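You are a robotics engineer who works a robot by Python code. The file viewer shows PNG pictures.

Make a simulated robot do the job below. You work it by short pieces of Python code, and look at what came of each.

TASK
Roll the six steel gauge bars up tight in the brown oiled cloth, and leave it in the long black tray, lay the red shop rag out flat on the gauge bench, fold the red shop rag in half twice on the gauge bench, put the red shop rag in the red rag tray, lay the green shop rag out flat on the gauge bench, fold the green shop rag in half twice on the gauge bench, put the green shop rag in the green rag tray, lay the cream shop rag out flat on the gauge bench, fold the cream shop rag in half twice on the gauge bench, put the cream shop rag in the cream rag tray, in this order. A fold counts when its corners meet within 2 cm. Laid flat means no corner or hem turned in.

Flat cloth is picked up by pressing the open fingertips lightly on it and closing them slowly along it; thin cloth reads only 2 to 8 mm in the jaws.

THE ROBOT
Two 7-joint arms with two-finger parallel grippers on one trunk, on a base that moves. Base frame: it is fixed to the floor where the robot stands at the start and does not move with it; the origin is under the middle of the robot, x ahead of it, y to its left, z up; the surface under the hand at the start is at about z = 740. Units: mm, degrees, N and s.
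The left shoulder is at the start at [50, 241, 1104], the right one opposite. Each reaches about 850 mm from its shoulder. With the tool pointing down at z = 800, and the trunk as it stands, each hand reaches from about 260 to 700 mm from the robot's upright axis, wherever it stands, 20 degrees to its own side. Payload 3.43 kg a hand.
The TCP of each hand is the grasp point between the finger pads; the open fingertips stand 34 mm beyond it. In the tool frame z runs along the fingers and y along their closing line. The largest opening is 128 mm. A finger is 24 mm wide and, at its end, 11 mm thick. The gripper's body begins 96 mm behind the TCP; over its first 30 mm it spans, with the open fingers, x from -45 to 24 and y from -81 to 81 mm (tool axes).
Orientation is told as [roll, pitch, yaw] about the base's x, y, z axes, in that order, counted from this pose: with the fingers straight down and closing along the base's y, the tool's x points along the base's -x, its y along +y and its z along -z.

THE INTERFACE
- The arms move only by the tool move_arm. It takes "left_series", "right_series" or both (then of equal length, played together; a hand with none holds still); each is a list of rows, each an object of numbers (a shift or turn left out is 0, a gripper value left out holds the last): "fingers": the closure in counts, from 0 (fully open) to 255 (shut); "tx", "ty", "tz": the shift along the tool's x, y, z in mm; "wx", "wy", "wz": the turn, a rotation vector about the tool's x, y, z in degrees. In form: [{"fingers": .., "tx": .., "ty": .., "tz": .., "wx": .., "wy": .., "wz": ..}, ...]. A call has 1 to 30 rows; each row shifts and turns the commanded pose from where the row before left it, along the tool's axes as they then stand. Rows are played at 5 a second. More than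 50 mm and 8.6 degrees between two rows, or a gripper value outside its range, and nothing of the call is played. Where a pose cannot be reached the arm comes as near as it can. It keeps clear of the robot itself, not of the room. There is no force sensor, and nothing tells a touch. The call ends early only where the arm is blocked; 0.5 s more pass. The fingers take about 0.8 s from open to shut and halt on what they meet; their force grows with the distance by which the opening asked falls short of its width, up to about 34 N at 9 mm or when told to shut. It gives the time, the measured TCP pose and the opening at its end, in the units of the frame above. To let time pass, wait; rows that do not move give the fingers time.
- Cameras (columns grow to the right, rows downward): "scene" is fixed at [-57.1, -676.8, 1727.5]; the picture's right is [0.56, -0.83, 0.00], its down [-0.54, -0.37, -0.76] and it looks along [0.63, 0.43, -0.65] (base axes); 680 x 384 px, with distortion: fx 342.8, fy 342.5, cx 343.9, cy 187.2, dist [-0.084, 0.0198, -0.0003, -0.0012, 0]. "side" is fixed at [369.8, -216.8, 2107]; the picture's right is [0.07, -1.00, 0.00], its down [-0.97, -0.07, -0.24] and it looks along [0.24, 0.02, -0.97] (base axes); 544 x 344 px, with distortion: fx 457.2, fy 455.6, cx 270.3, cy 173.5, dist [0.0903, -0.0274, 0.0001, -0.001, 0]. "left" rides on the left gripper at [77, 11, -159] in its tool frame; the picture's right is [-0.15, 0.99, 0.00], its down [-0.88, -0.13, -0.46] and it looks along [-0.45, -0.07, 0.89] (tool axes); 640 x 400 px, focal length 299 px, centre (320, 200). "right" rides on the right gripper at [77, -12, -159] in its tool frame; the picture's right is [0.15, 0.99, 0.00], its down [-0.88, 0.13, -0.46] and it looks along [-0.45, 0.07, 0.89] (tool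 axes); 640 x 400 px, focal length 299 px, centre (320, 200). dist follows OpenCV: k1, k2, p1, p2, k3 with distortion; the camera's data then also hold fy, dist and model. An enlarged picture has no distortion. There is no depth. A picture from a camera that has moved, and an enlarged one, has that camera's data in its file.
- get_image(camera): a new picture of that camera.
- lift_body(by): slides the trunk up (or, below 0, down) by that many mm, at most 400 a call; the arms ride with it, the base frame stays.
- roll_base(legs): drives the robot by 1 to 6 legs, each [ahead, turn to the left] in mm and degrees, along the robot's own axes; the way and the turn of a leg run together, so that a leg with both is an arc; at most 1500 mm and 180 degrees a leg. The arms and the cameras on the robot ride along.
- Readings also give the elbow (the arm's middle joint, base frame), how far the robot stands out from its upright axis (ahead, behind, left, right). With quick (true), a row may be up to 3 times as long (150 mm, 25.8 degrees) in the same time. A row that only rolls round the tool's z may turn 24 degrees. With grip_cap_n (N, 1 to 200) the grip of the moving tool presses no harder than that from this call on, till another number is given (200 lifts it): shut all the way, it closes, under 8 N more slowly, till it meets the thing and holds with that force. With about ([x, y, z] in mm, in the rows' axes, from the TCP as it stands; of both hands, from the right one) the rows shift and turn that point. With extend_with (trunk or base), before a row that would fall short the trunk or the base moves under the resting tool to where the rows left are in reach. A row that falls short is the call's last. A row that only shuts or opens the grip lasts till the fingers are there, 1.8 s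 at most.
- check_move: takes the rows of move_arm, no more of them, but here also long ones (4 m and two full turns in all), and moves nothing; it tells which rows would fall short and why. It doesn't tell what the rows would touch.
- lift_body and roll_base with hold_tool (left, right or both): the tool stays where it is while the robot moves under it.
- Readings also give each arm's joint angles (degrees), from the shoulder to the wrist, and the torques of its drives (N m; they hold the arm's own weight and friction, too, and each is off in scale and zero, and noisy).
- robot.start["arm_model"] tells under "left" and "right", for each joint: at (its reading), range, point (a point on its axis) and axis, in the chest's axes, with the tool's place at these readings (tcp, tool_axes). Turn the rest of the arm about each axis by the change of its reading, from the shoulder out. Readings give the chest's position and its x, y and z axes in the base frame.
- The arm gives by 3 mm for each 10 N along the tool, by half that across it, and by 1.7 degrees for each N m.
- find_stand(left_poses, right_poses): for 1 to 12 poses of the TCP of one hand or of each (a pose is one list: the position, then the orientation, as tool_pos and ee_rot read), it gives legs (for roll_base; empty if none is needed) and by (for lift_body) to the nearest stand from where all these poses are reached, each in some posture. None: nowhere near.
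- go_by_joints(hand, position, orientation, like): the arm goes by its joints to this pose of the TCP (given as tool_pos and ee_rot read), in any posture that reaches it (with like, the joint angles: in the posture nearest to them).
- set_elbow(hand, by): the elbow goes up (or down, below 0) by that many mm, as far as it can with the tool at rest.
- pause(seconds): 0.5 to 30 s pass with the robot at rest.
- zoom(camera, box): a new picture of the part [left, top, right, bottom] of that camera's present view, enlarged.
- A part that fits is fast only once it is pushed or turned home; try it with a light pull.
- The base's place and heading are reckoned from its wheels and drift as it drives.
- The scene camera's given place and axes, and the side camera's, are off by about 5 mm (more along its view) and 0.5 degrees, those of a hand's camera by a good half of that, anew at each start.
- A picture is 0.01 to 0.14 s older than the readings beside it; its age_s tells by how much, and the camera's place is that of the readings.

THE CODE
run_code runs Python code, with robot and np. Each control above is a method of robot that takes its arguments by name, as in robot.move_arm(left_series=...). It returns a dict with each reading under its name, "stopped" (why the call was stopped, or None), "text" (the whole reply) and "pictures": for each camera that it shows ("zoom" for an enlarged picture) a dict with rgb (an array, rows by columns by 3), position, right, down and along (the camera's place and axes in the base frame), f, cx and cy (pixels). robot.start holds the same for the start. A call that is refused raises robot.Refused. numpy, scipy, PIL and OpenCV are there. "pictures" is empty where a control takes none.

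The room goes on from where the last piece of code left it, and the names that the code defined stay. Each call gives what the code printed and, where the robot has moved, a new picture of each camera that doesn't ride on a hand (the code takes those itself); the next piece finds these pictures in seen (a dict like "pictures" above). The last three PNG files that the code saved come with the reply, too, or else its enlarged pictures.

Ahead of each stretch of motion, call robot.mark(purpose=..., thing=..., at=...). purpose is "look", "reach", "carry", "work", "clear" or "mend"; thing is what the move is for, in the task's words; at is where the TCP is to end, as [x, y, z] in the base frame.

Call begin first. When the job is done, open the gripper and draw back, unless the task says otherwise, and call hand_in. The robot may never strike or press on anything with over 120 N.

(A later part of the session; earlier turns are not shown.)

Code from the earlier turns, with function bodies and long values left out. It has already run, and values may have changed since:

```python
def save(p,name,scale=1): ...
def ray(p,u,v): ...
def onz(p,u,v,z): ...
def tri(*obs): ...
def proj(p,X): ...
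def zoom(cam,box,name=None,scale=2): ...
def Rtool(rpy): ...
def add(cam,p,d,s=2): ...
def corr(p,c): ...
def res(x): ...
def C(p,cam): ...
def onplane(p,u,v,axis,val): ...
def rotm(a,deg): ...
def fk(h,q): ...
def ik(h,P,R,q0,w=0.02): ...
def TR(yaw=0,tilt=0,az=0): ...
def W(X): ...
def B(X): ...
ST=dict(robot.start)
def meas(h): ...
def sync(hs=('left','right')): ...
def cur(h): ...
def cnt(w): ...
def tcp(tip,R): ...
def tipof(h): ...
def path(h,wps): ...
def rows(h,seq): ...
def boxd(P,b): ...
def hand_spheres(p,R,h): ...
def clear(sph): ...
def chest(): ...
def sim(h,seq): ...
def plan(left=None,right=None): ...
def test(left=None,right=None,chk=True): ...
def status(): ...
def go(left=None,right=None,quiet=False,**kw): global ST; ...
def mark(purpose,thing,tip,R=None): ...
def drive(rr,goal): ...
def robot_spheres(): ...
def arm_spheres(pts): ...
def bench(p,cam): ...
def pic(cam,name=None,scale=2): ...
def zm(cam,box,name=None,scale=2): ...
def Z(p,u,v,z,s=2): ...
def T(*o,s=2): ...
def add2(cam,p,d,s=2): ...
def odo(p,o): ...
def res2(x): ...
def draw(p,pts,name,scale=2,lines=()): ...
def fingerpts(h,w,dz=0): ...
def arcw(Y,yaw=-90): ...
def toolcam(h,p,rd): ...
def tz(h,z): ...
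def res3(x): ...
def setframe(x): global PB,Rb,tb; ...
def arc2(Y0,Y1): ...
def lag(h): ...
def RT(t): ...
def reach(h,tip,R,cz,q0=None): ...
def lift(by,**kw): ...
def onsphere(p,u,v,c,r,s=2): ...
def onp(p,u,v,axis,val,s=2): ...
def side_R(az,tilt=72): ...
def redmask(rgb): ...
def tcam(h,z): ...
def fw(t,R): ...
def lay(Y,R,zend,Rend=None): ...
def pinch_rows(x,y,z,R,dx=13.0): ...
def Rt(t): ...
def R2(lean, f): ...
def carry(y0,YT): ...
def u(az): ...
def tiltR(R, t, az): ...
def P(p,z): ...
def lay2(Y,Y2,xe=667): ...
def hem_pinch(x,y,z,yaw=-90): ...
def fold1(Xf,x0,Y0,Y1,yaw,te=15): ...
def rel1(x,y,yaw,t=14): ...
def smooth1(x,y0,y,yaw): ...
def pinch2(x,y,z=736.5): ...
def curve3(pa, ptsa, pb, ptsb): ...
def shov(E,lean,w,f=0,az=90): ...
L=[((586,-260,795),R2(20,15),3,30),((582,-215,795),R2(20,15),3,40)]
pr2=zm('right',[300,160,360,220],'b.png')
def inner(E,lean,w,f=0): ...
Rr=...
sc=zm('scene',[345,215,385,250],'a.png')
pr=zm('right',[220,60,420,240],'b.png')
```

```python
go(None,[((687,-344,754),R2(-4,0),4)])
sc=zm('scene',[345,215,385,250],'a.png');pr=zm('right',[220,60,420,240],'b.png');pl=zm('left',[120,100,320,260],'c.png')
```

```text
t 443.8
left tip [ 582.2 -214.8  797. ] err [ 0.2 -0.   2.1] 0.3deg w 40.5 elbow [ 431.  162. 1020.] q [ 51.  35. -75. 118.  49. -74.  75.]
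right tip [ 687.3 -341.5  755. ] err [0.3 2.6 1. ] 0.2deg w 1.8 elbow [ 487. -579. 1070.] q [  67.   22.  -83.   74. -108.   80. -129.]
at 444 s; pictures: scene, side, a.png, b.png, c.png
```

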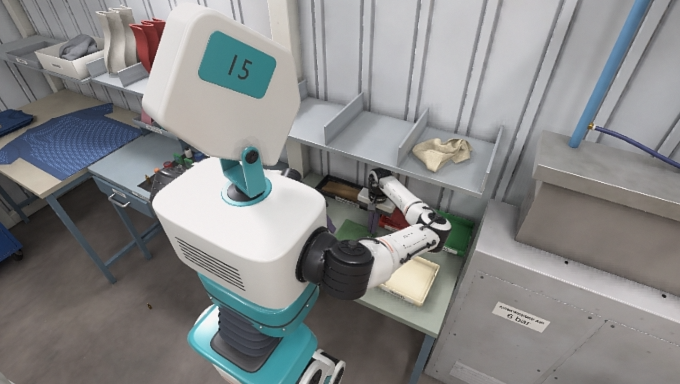

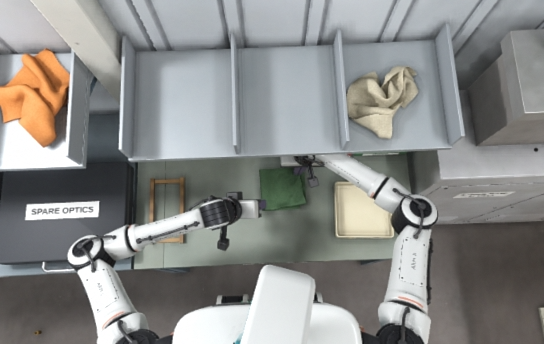

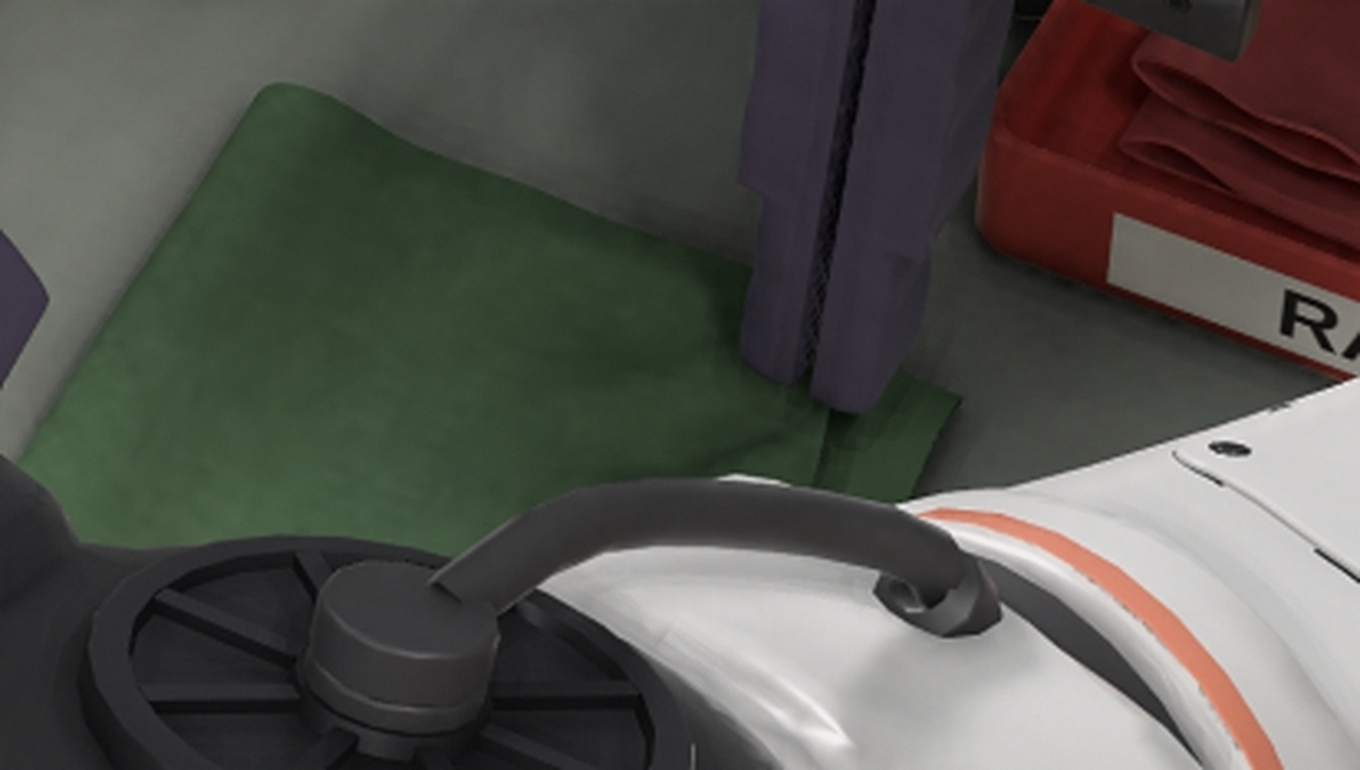

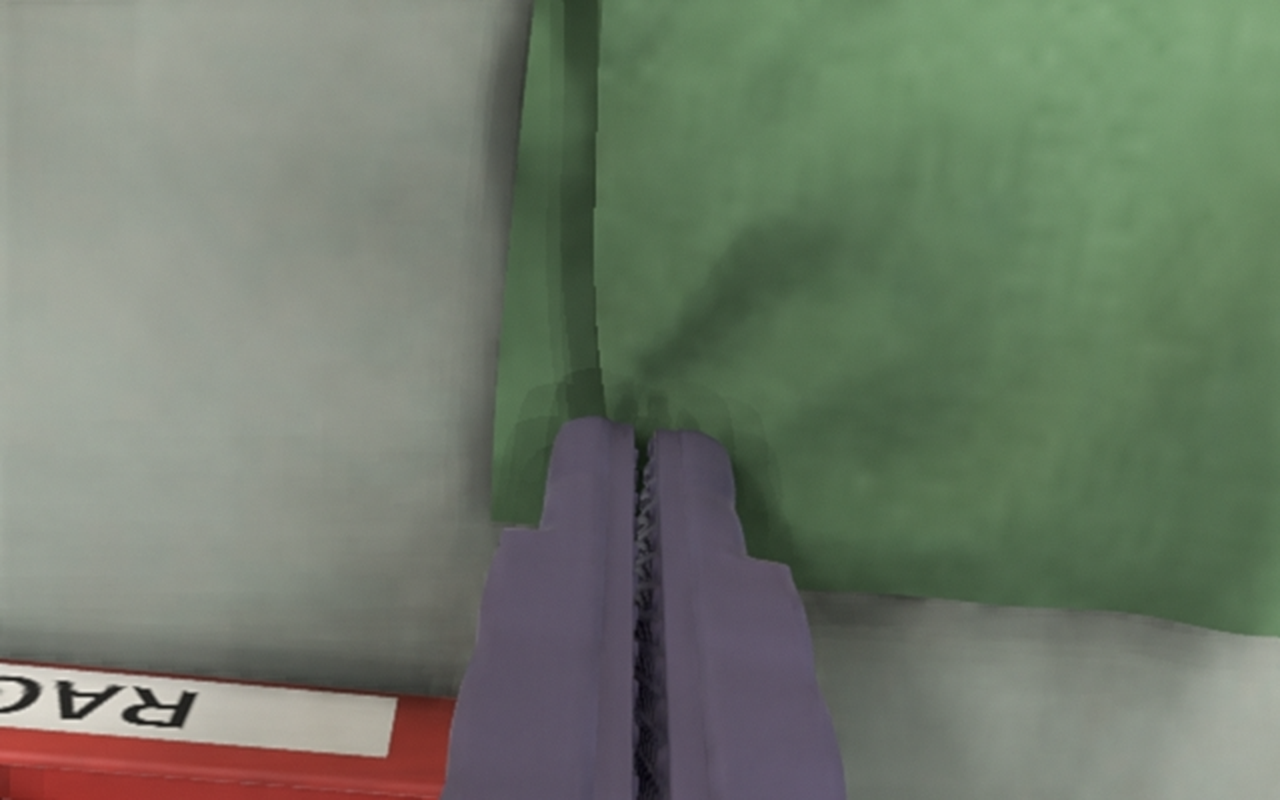

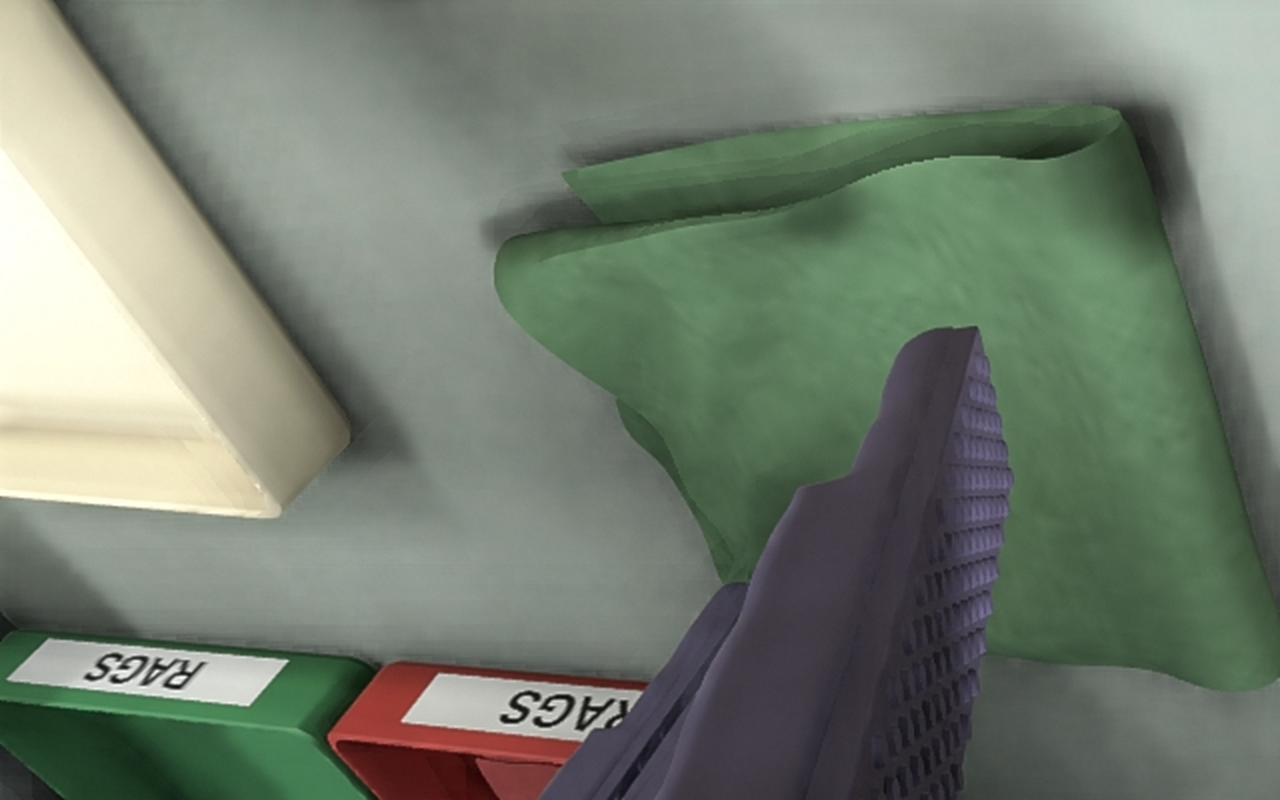

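```python
status()
import inspect
a1=zm('side',[255,160,315,215],'a.png')
a2=zm('scene',[335,212,385,252],'b.png')
a3=pic('left','c.png')
```

```text
left tip [ 582.2 -214.8  797. ] err [ 0.2 -0.   2.1] 0.3deg w 40.5 elbow [ 431.  162. 1020.] q [ 51.  35. -75. 118.  49. -74.  75.]
right tip [ 687.3 -341.5  755. ] err [0.3 2.6 1. ] 0.2deg w 1.8 elbow [ 487. -579. 1070.] q [  67.   22.  -83.   74. -108.   80. -129.]
at 444 s; pictures: a.png, b.png, c.png
```

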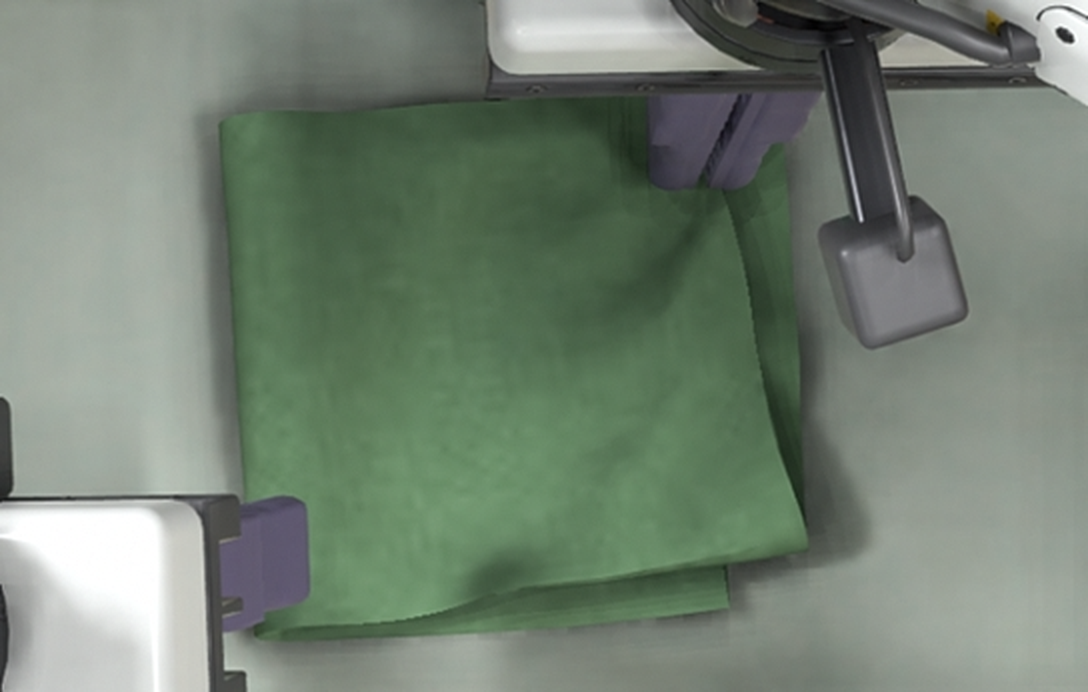

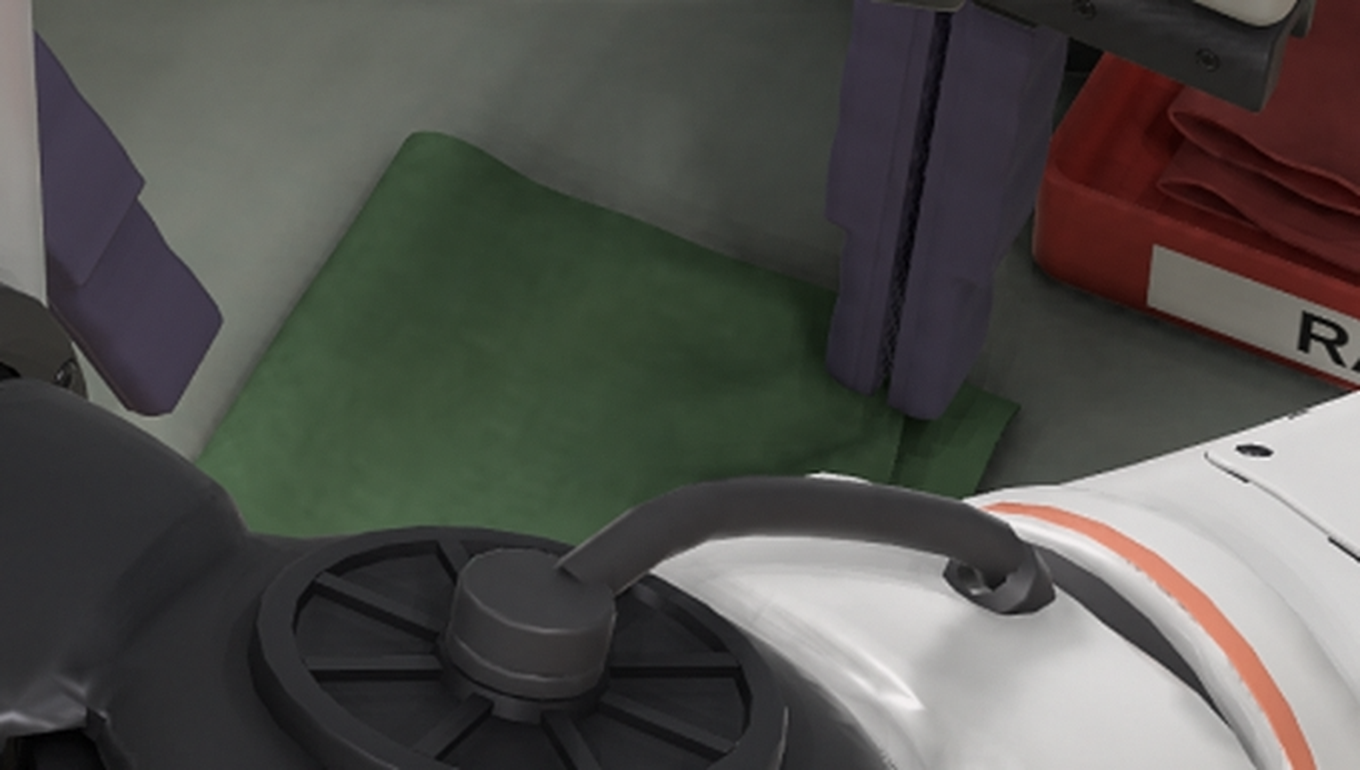

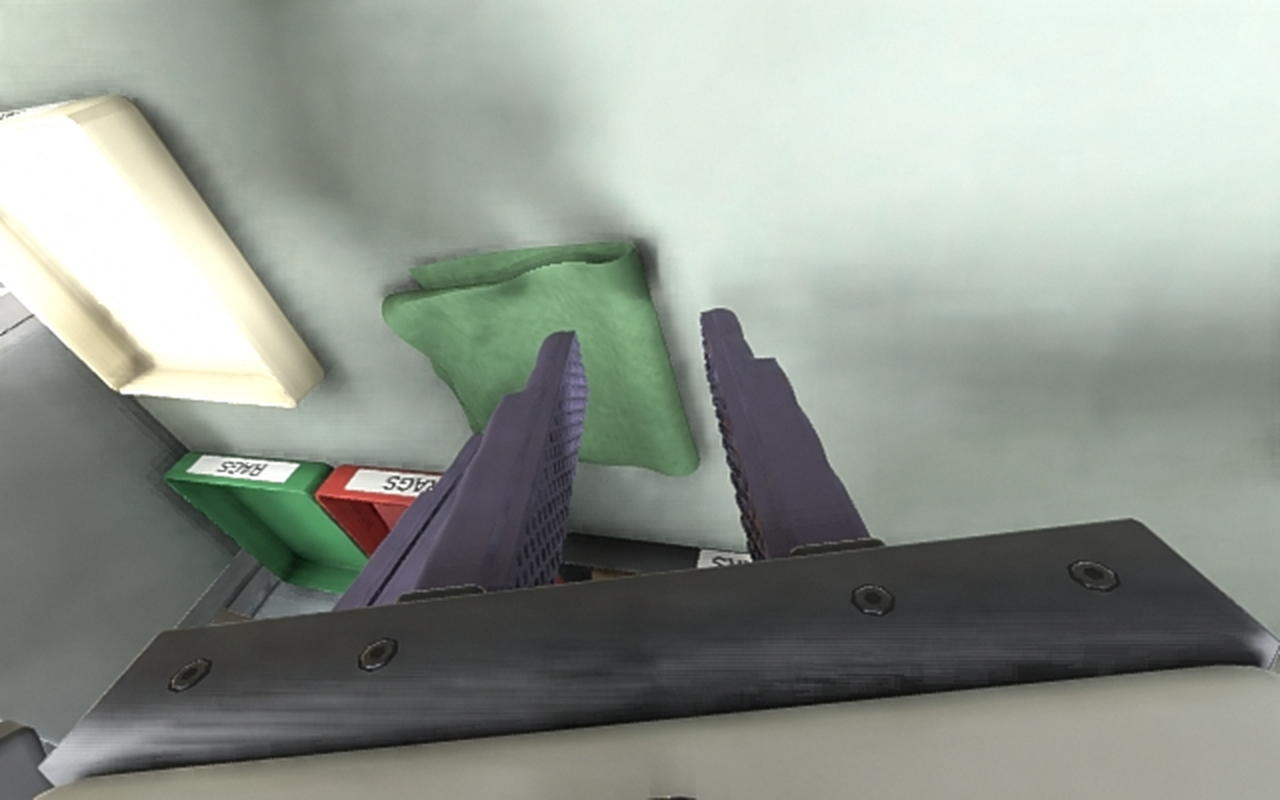

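```python
b1=pic('right','a.png')
b2=zm('right',[220,110,420,235],'b.png')
print(b1['position'])
for nm,(uu,vv) in dict(nearU=(806,547),nearL=(728,608),spN=(255,636),spF=(220,120),l3=(787,147)).items():
    print(nm,Z(a1,uu,vv,745).round(1),Z(a1,uu,vv,760).round(1))
print(Z(a2,1020,405,742))
```

```text
[ 611.6 -365.2  944. ]
nearU [ 587.8 -365.8  745. ] [ 585.1 -364.6  760. ]
nearL [ 573.5 -346.1  745. ] [ 571.  -345.1  760. ]
spN [ 571.  -231.1  745. ] [ 568.4 -231.4  760. ]
spF [ 700.6 -226.6  745. ] [ 696.6 -226.9  760. ]
l3 [ 688.3 -366.7  745. ] [ 684.5 -365.5  760. ]
[ 699.6 -365.1  742. ]
at 444 s; pictures: a.png, b.png
```

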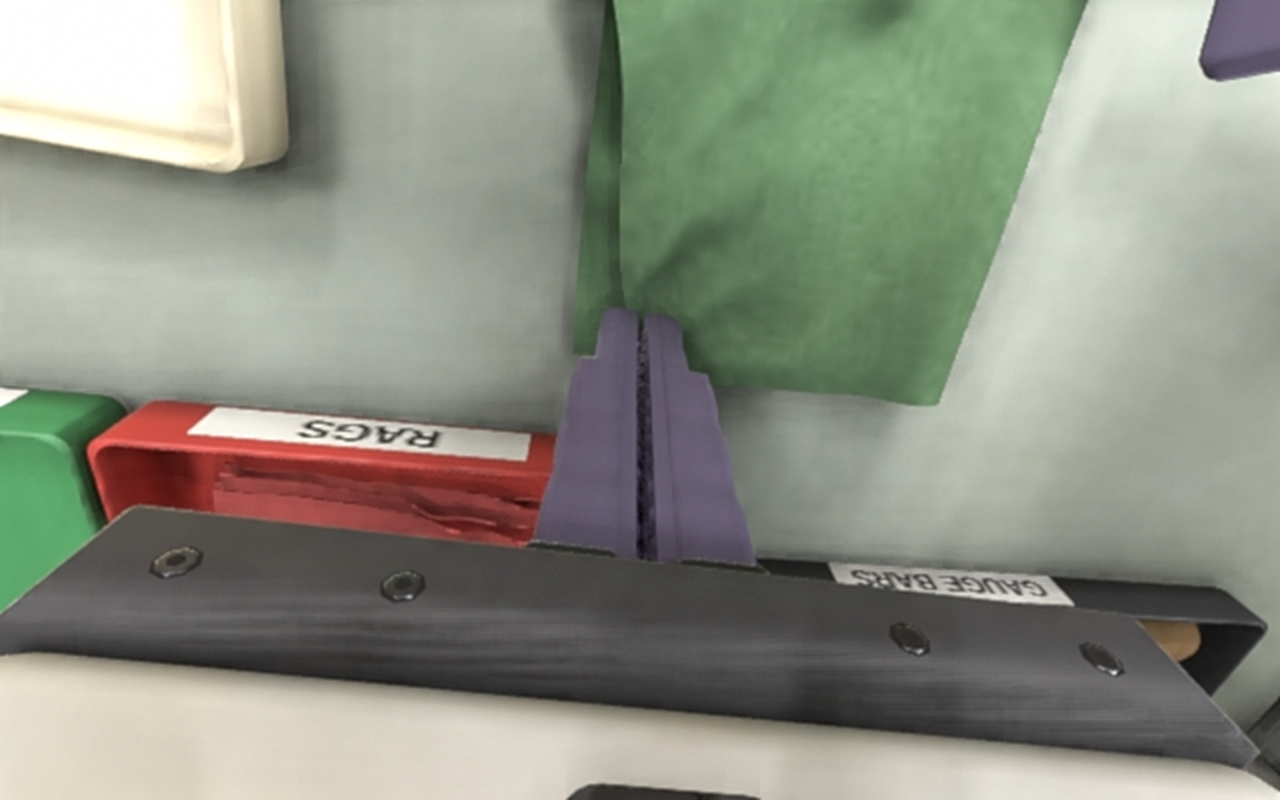

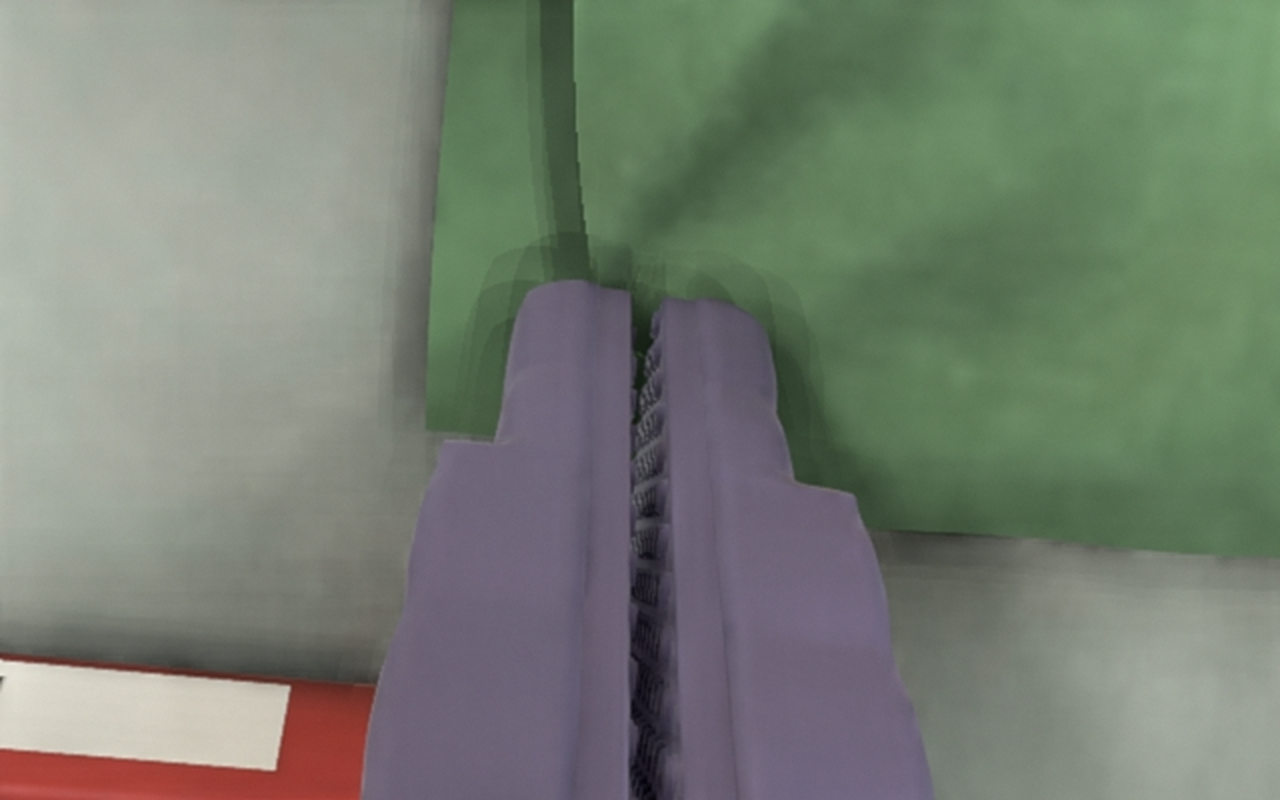

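```python
E=(686,-345.5,741)
Rr=[(*inner(E,1,2),3),(None,None,1,10),(*inner(E,4,12),1,20),(*inner(E,4,22),1,29),(*inner(E,2,33),2,33),(*inner(E,-4.5,33),2),(None,None,1)]
test(None,Rr)
mark('mend','green shop rag',*inner(E,-4.5,33))
go(None,Rr)
b2=zm('right',[220,110,420,235],'a.png')
a2=zm('scene',[335,212,385,252],'b.png')
a1=zm('side',[255,160,315,215],'c.png')
```

```text
sim right ik err 0.0 clearance (25, 'shelf', 26, 0) q end [  65.   25.  -83.   75. -108.   77. -131.] j4 71.0 75.0 |j6| 83.0 |j7| 131.0
  right 11 rows, max step 5.8 mm 3.2 deg
  hand-hand gap (86, 4)
   every row is in reach
t 446.7
left tip [ 582.2 -214.6  797.2] err [0.1 0.2 2.2] 0.4deg w 40.5 elbow [ 431.  162. 1020.] q [ 51.  35. -75. 118.  49. -74.  75.]
right tip [ 685.6 -358.9  743.2] err [-0.4  3.   3.4] 0.1deg w 33.6 elbow [ 478. -593. 1066.] q [  66.   25.  -83.   75. -107.   77. -131.]
at 447 s; pictures: scene, side, a.png, b.png, c.png
```

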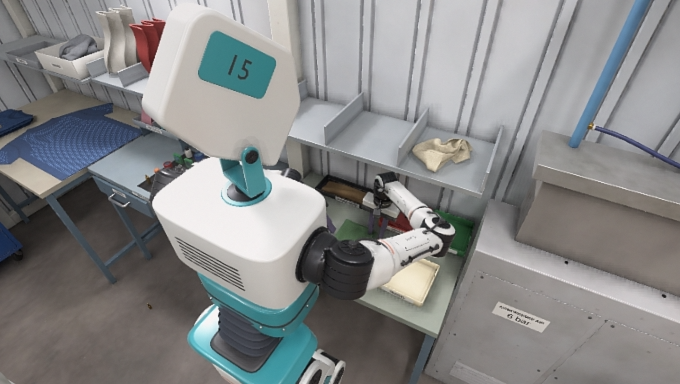

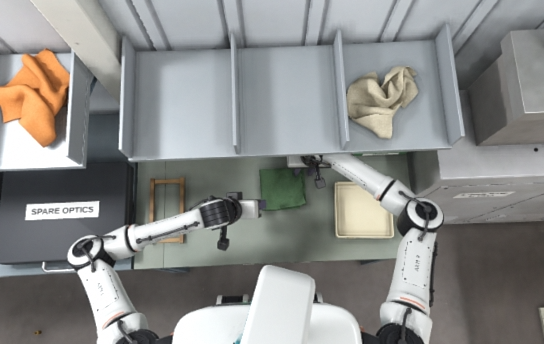

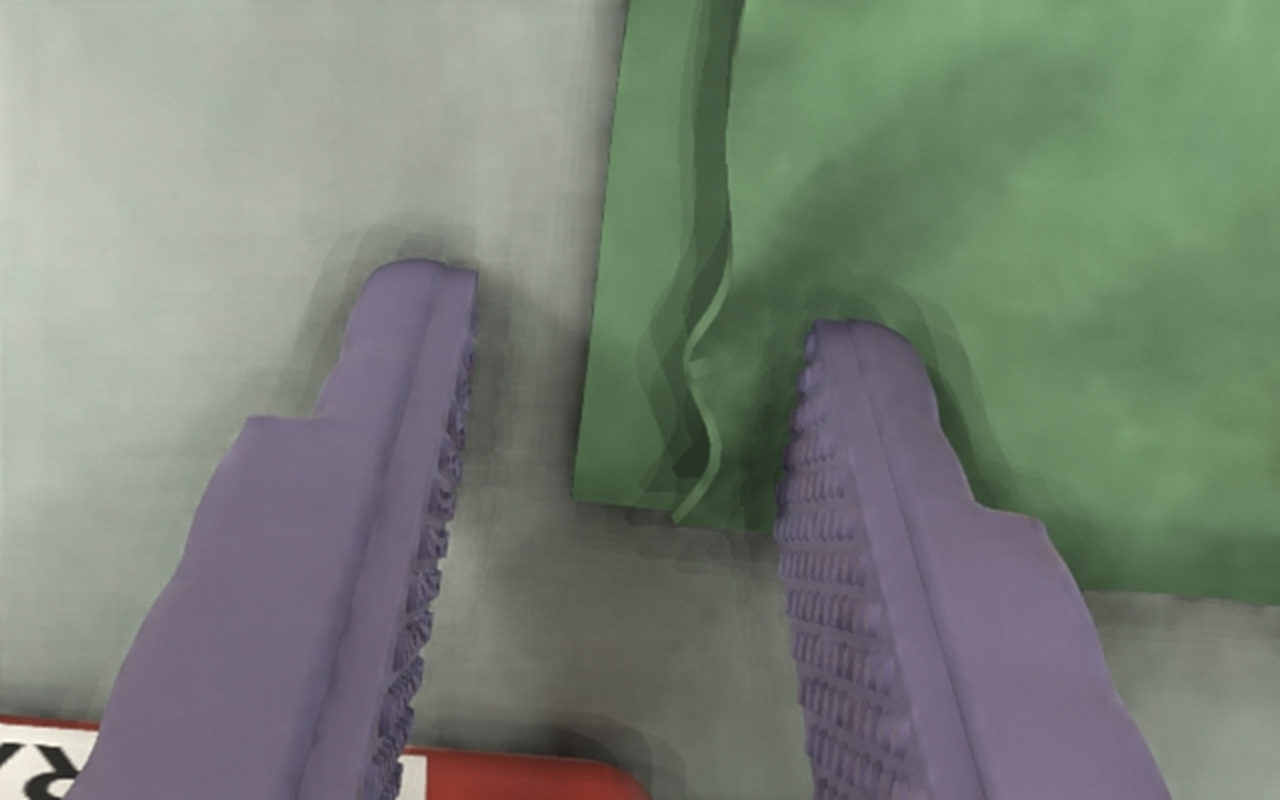

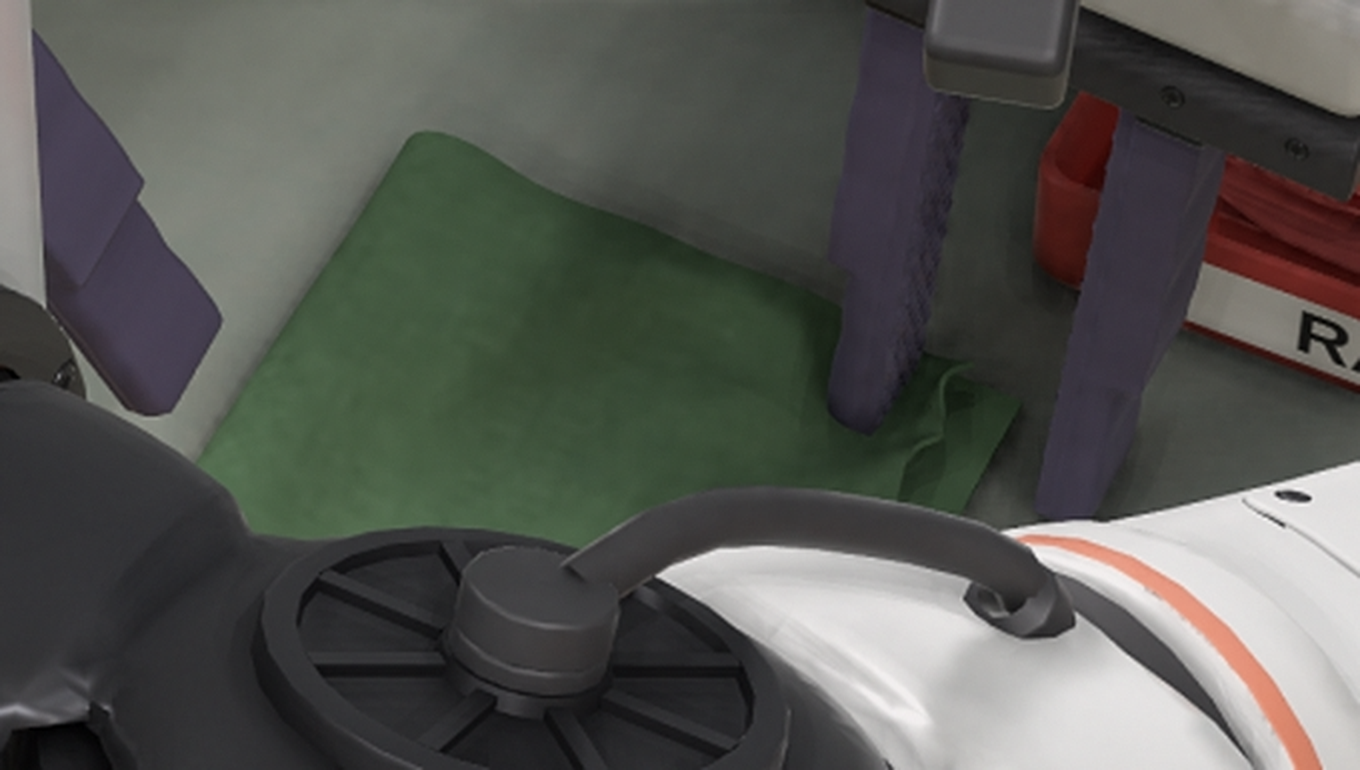

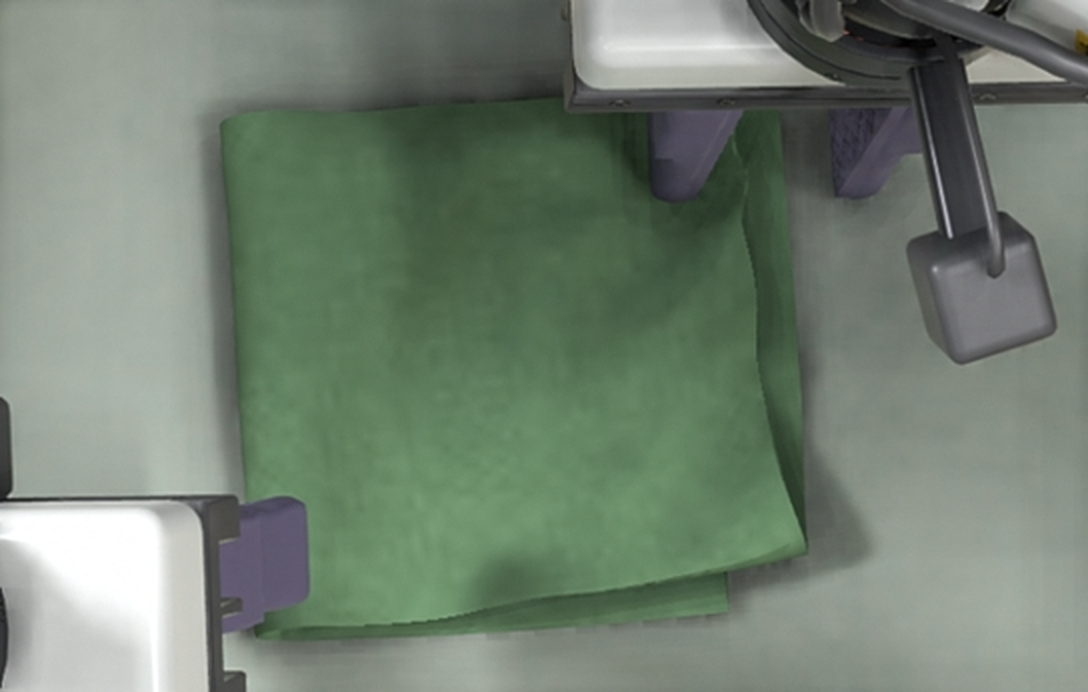

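```python
Rr=[(*inner(E,-5.5,33),1,29),(*inner(E,-7,28),1,24),(*inner(E,-8,23),1,19),(*inner(E,-9.5,18),1,14),(*inner(E,-10.5,13),1,9),(*inner(E,-11,8),1,0),(*inner(E,-11,4),1,0),(None,None,2)]
test(None,Rr,chk=False)
mark('mend','green shop rag',(686,-340,764),R2(-22,0))
go(None,Rr)
print(ST['right_opening'] if 'right_opening' in ST else '')
if 1:
    b2=zm('right',[220,110,420,235],'a.png')
    a2=zm('scene',[335,212,385,252],'b.png')
```

```text
sim right ik err 0.0 clearance (34, 'shelf', 26, 0) q end [  63.   27.  -81.   75. -104.   73. -134.] j4 75.0 75.0 |j6| 76.0 |j7| 134.0
  right 9 rows, max step 2.2 mm 1.5 deg
  hand-hand gap (124, 6)
t 448.6
left tip [ 582.1 -215.   797.3] err [-0.  -0.2  2.3] 0.4deg w 40.5 elbow [ 431.  162. 1020.] q [ 51.  35. -75. 118.  49. -74.  75.]
right tip [ 686.2 -348.7  743.7] err [ 0.4 -0.9  3.2] 0.7deg w 2.4 elbow [ 473. -604. 1061.] q [  64.   27.  -81.   75. -104.   74. -134.]
at 449 s; pictures: scene, side, a.png, b.png
```

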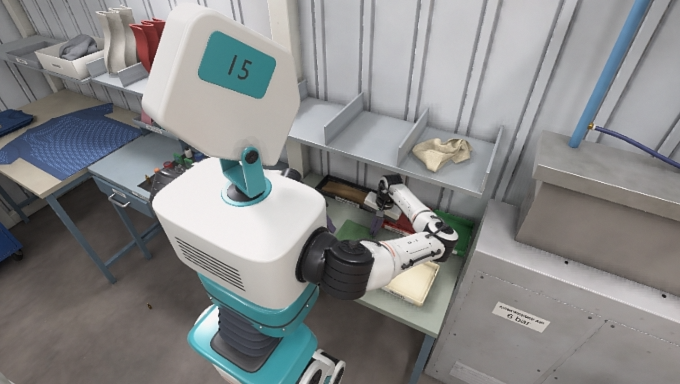

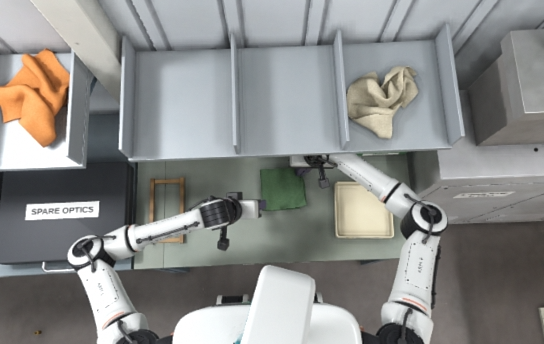

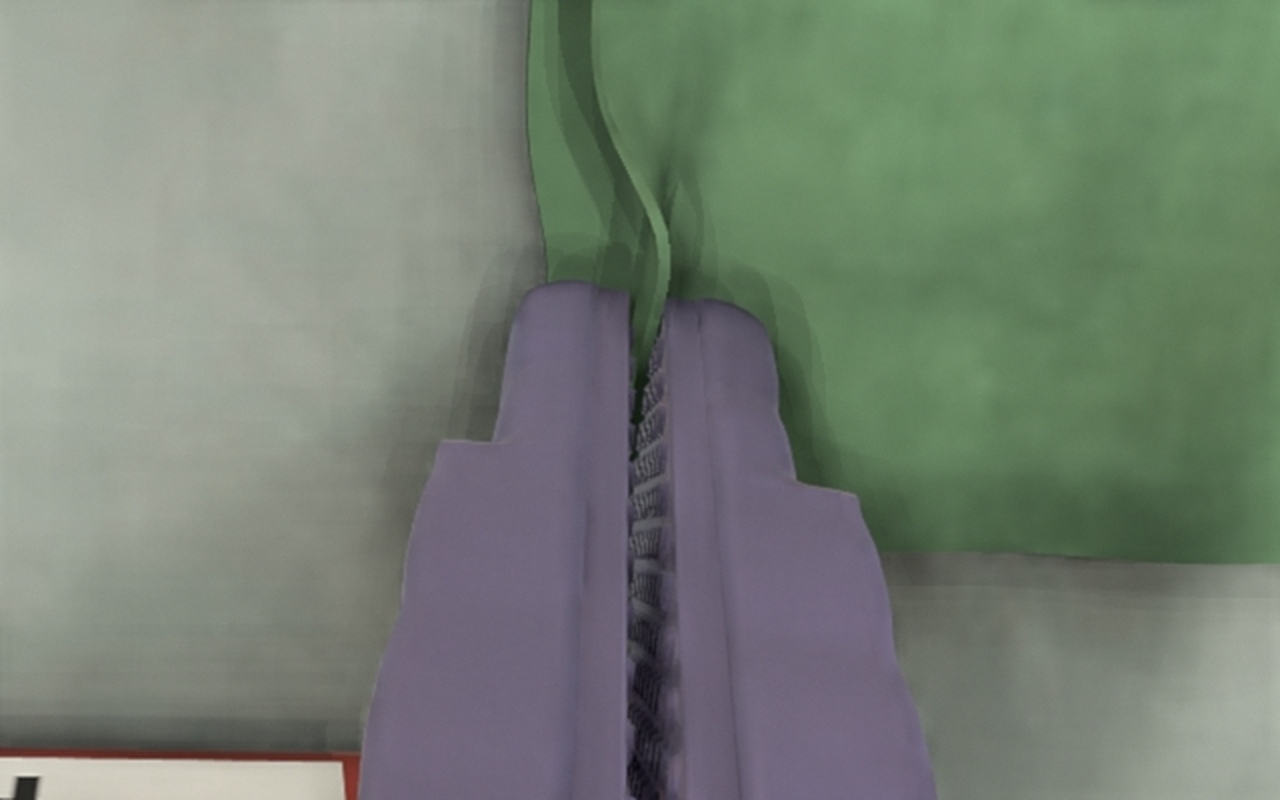

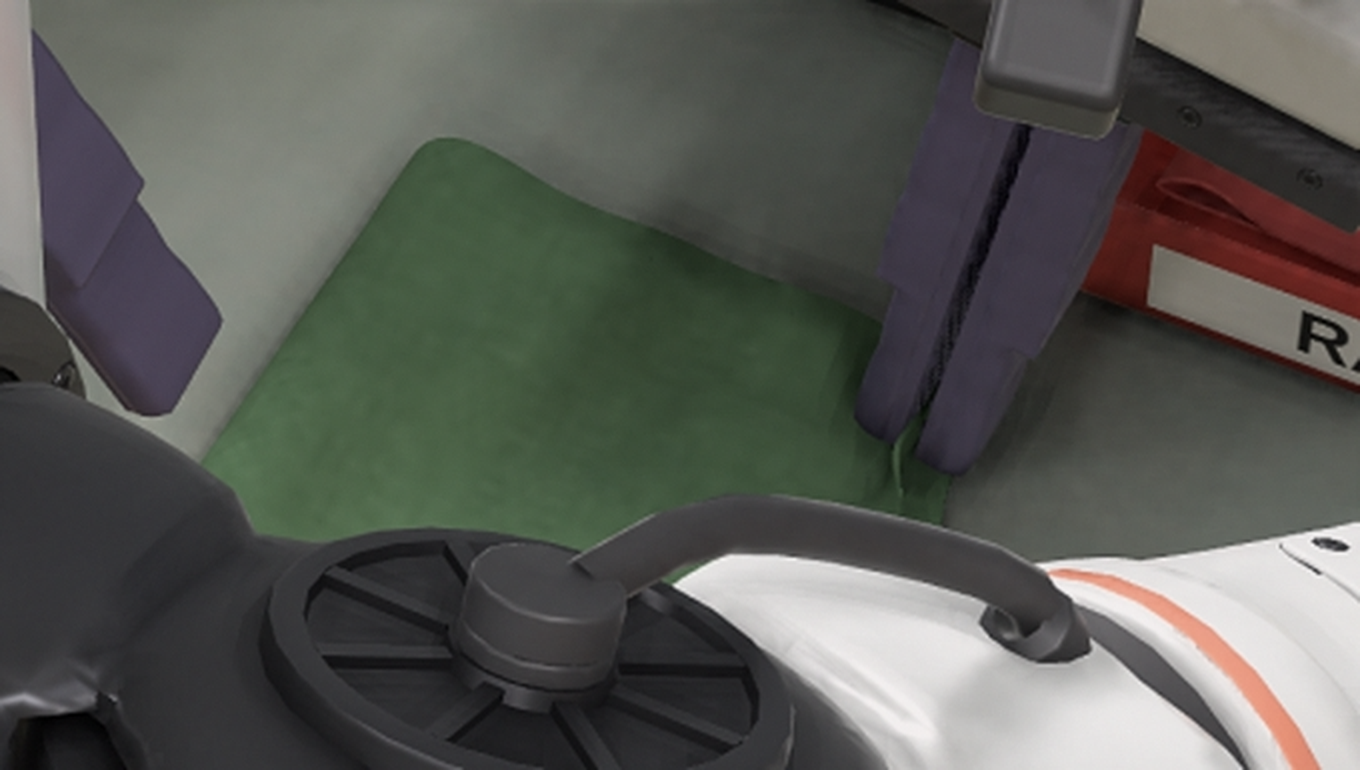

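```python
a1=zm('side',[255,160,315,215],'a.png')
a3=zm('left',[170,100,370,260],'b.png')
b2=zm('right',[280,130,360,190],'c.png')
for nm,(uu,vv) in dict(a=(530,120),b=(548,275)).items(): pass
print(ST['right_torques'] if 'right_torques' in ST else [k for k in ST.keys()])
```

```text
['stopped', 'text', 't', 'left_tool_pos', 'left_ee_rot', 'left_grip_width', 'left_joint angles', 'left_joint torques', 'left_elbow', 'right_tool_pos', 'right_ee_rot', 'right_grip_width', 'right_joint angles', 'right_joint torques', 'right_elbow', 'trunk travel left (down, up)', 'robot x, y, heading', 'stands out', 'chest position', 'chest axes', 'pictures', 'arm_model', "left joints allow a turn about the tool's z of", "right joints allow a turn about the tool's z of"]
at 449 s; pictures: a.png, b.png, c.png
```

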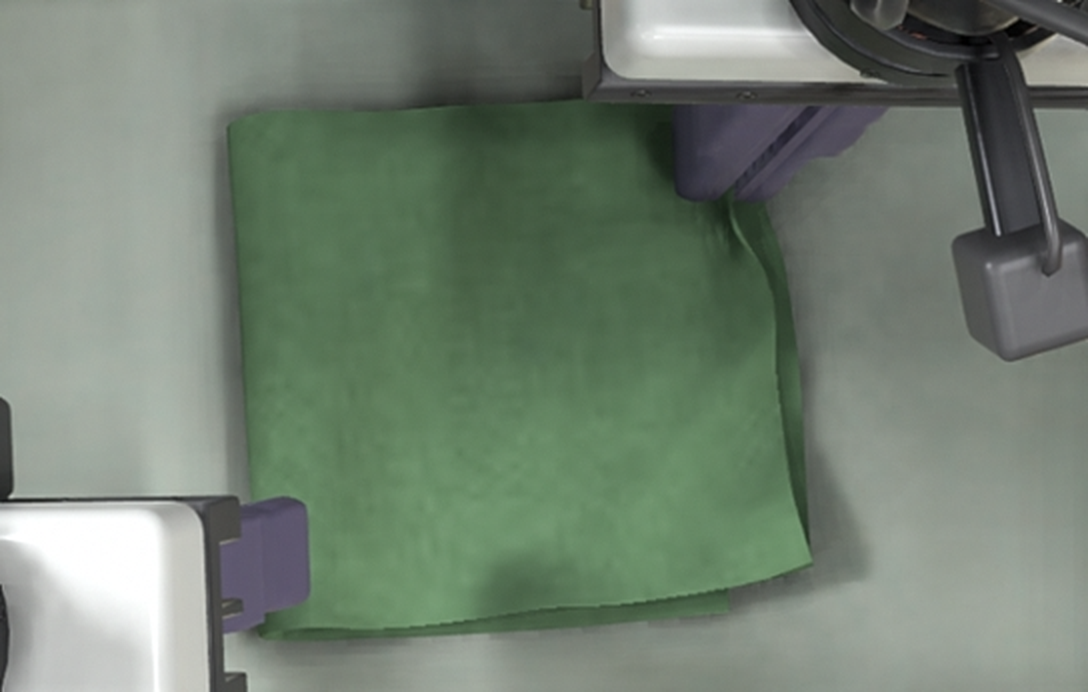

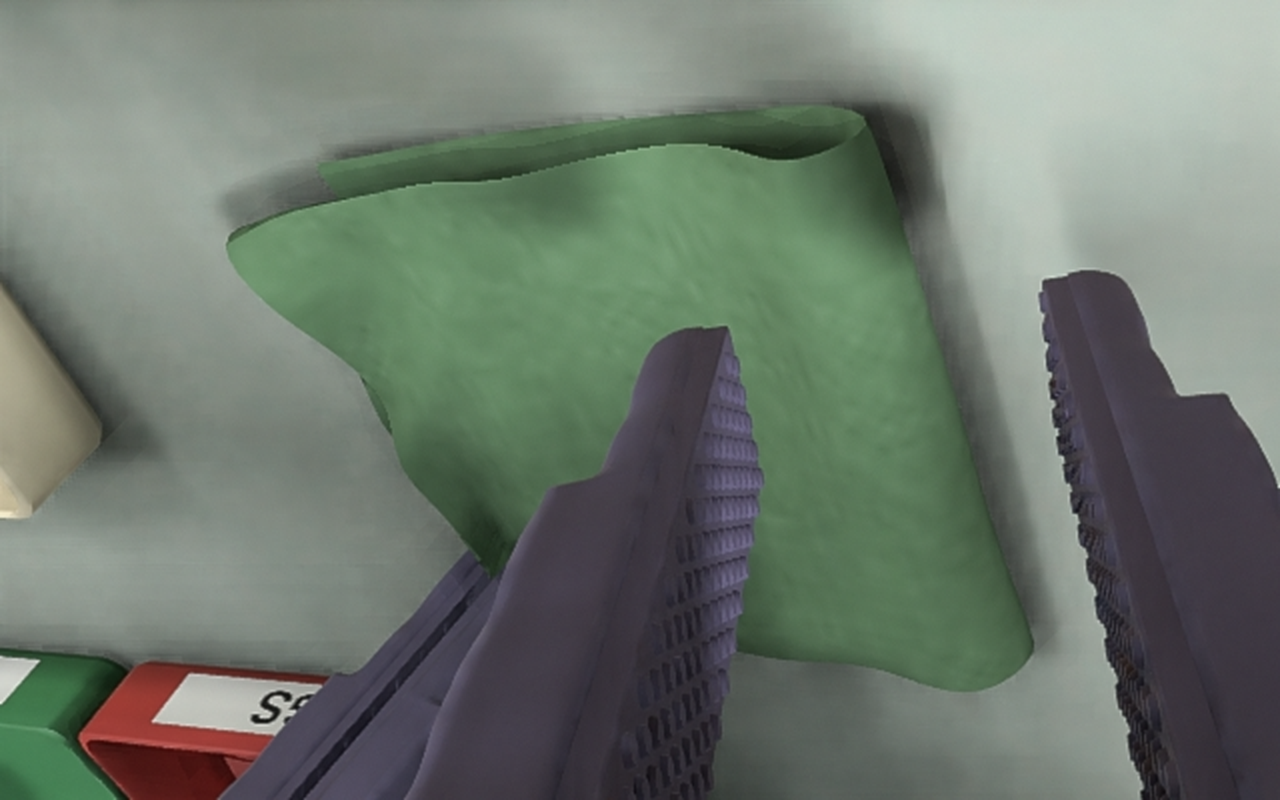

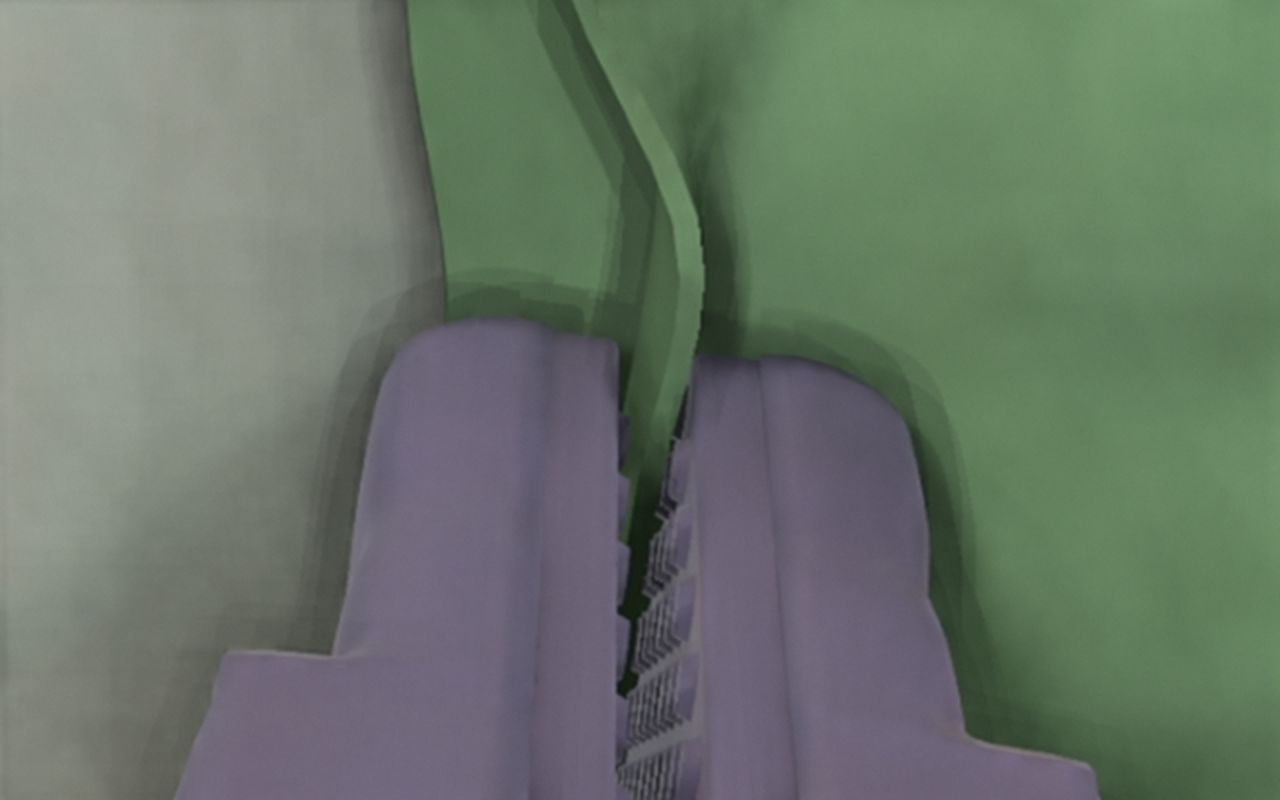

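```python
RL=TR(-90,25,-90)
print(RL.round(2))
L=[((610,-240,790),TR(-40,24,-70),6,70),((636,-274,772),RL,7,90),((636,-279,757),RL,2)]
test(L,None)
print(T((a1,812,565),(a3,228,238)), T((a1,728,612),(a3,318,163)))
for uu,vv in [(262,636),(228,125),(500,612),(500,105),(768,205)]: print(Z(a1,uu,vv,748).round(1))
```

```text
[[-0.   1.   0. ]
 [ 0.9  0.  -0.4]
 [-0.4 -0.  -0.9]]
 sim left ik err 0.0 clearance (40, 'shelf', 29, 9) q end [ 62.  21. -83.  83.  77. -62. -31.] j4 83.0 116.0 |j6| 71.0 |j7| 68.0
  left 15 rows, max step 8.6 mm 7.0 deg
  hand-hand gap (48, 14)
   every row is in reach
(array([ 581.6, -366.6,  752.3]), array([0.5, 0.5])) (array([ 572.7, -346.4,  741.7]), array([0.4, 0.4]))
[ 570.4 -232.8  748. ]
[ 698.4 -228.6  748. ]
[ 574.1 -290.6  748. ]
[ 701. -296.  748.]
[ 673. -361.  748.]
at 449 s; pictures: scene, side
```

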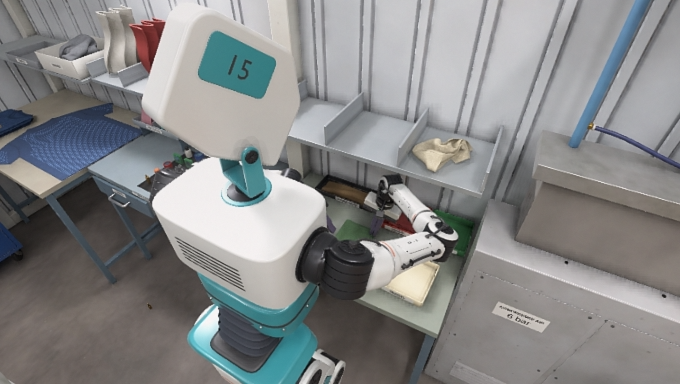

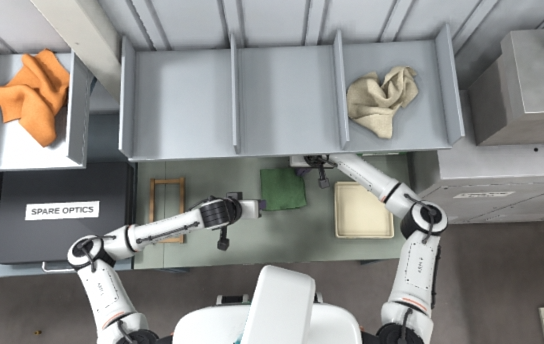

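```python
L=[((610,-240,790),TR(-40,24,-70),6,70),((636,-274,772),RL,7,92),((636,-279,757),RL,2),((636,-279,747),RL,3),(None,None,1)]
mark('mend','green shop rag',(636,-279,747),RL)
go(L,None)
a1=zm('side',[255,160,315,215],'a.png')
a2=zm('scene',[335,212,385,252],'b.png')
a3=pic('left','c.png')
```

```text
t 452.5
left tip [ 636.2 -277.3  750.3] err [0.  1.6 3.3] 0.3deg w 91.5 elbow [ 486.   89. 1044.] q [ 62.  21. -84.  83.  77. -60. -31.]
right tip [ 686.3 -348.3  743.7] err [ 0.4 -0.5  3.2] 0.7deg w 2.4 elbow [ 476. -603. 1061.] q [  64.   26.  -81.   75. -104.   74. -134.]
at 453 s; pictures: scene, side, a.png, b.png, c.png
```

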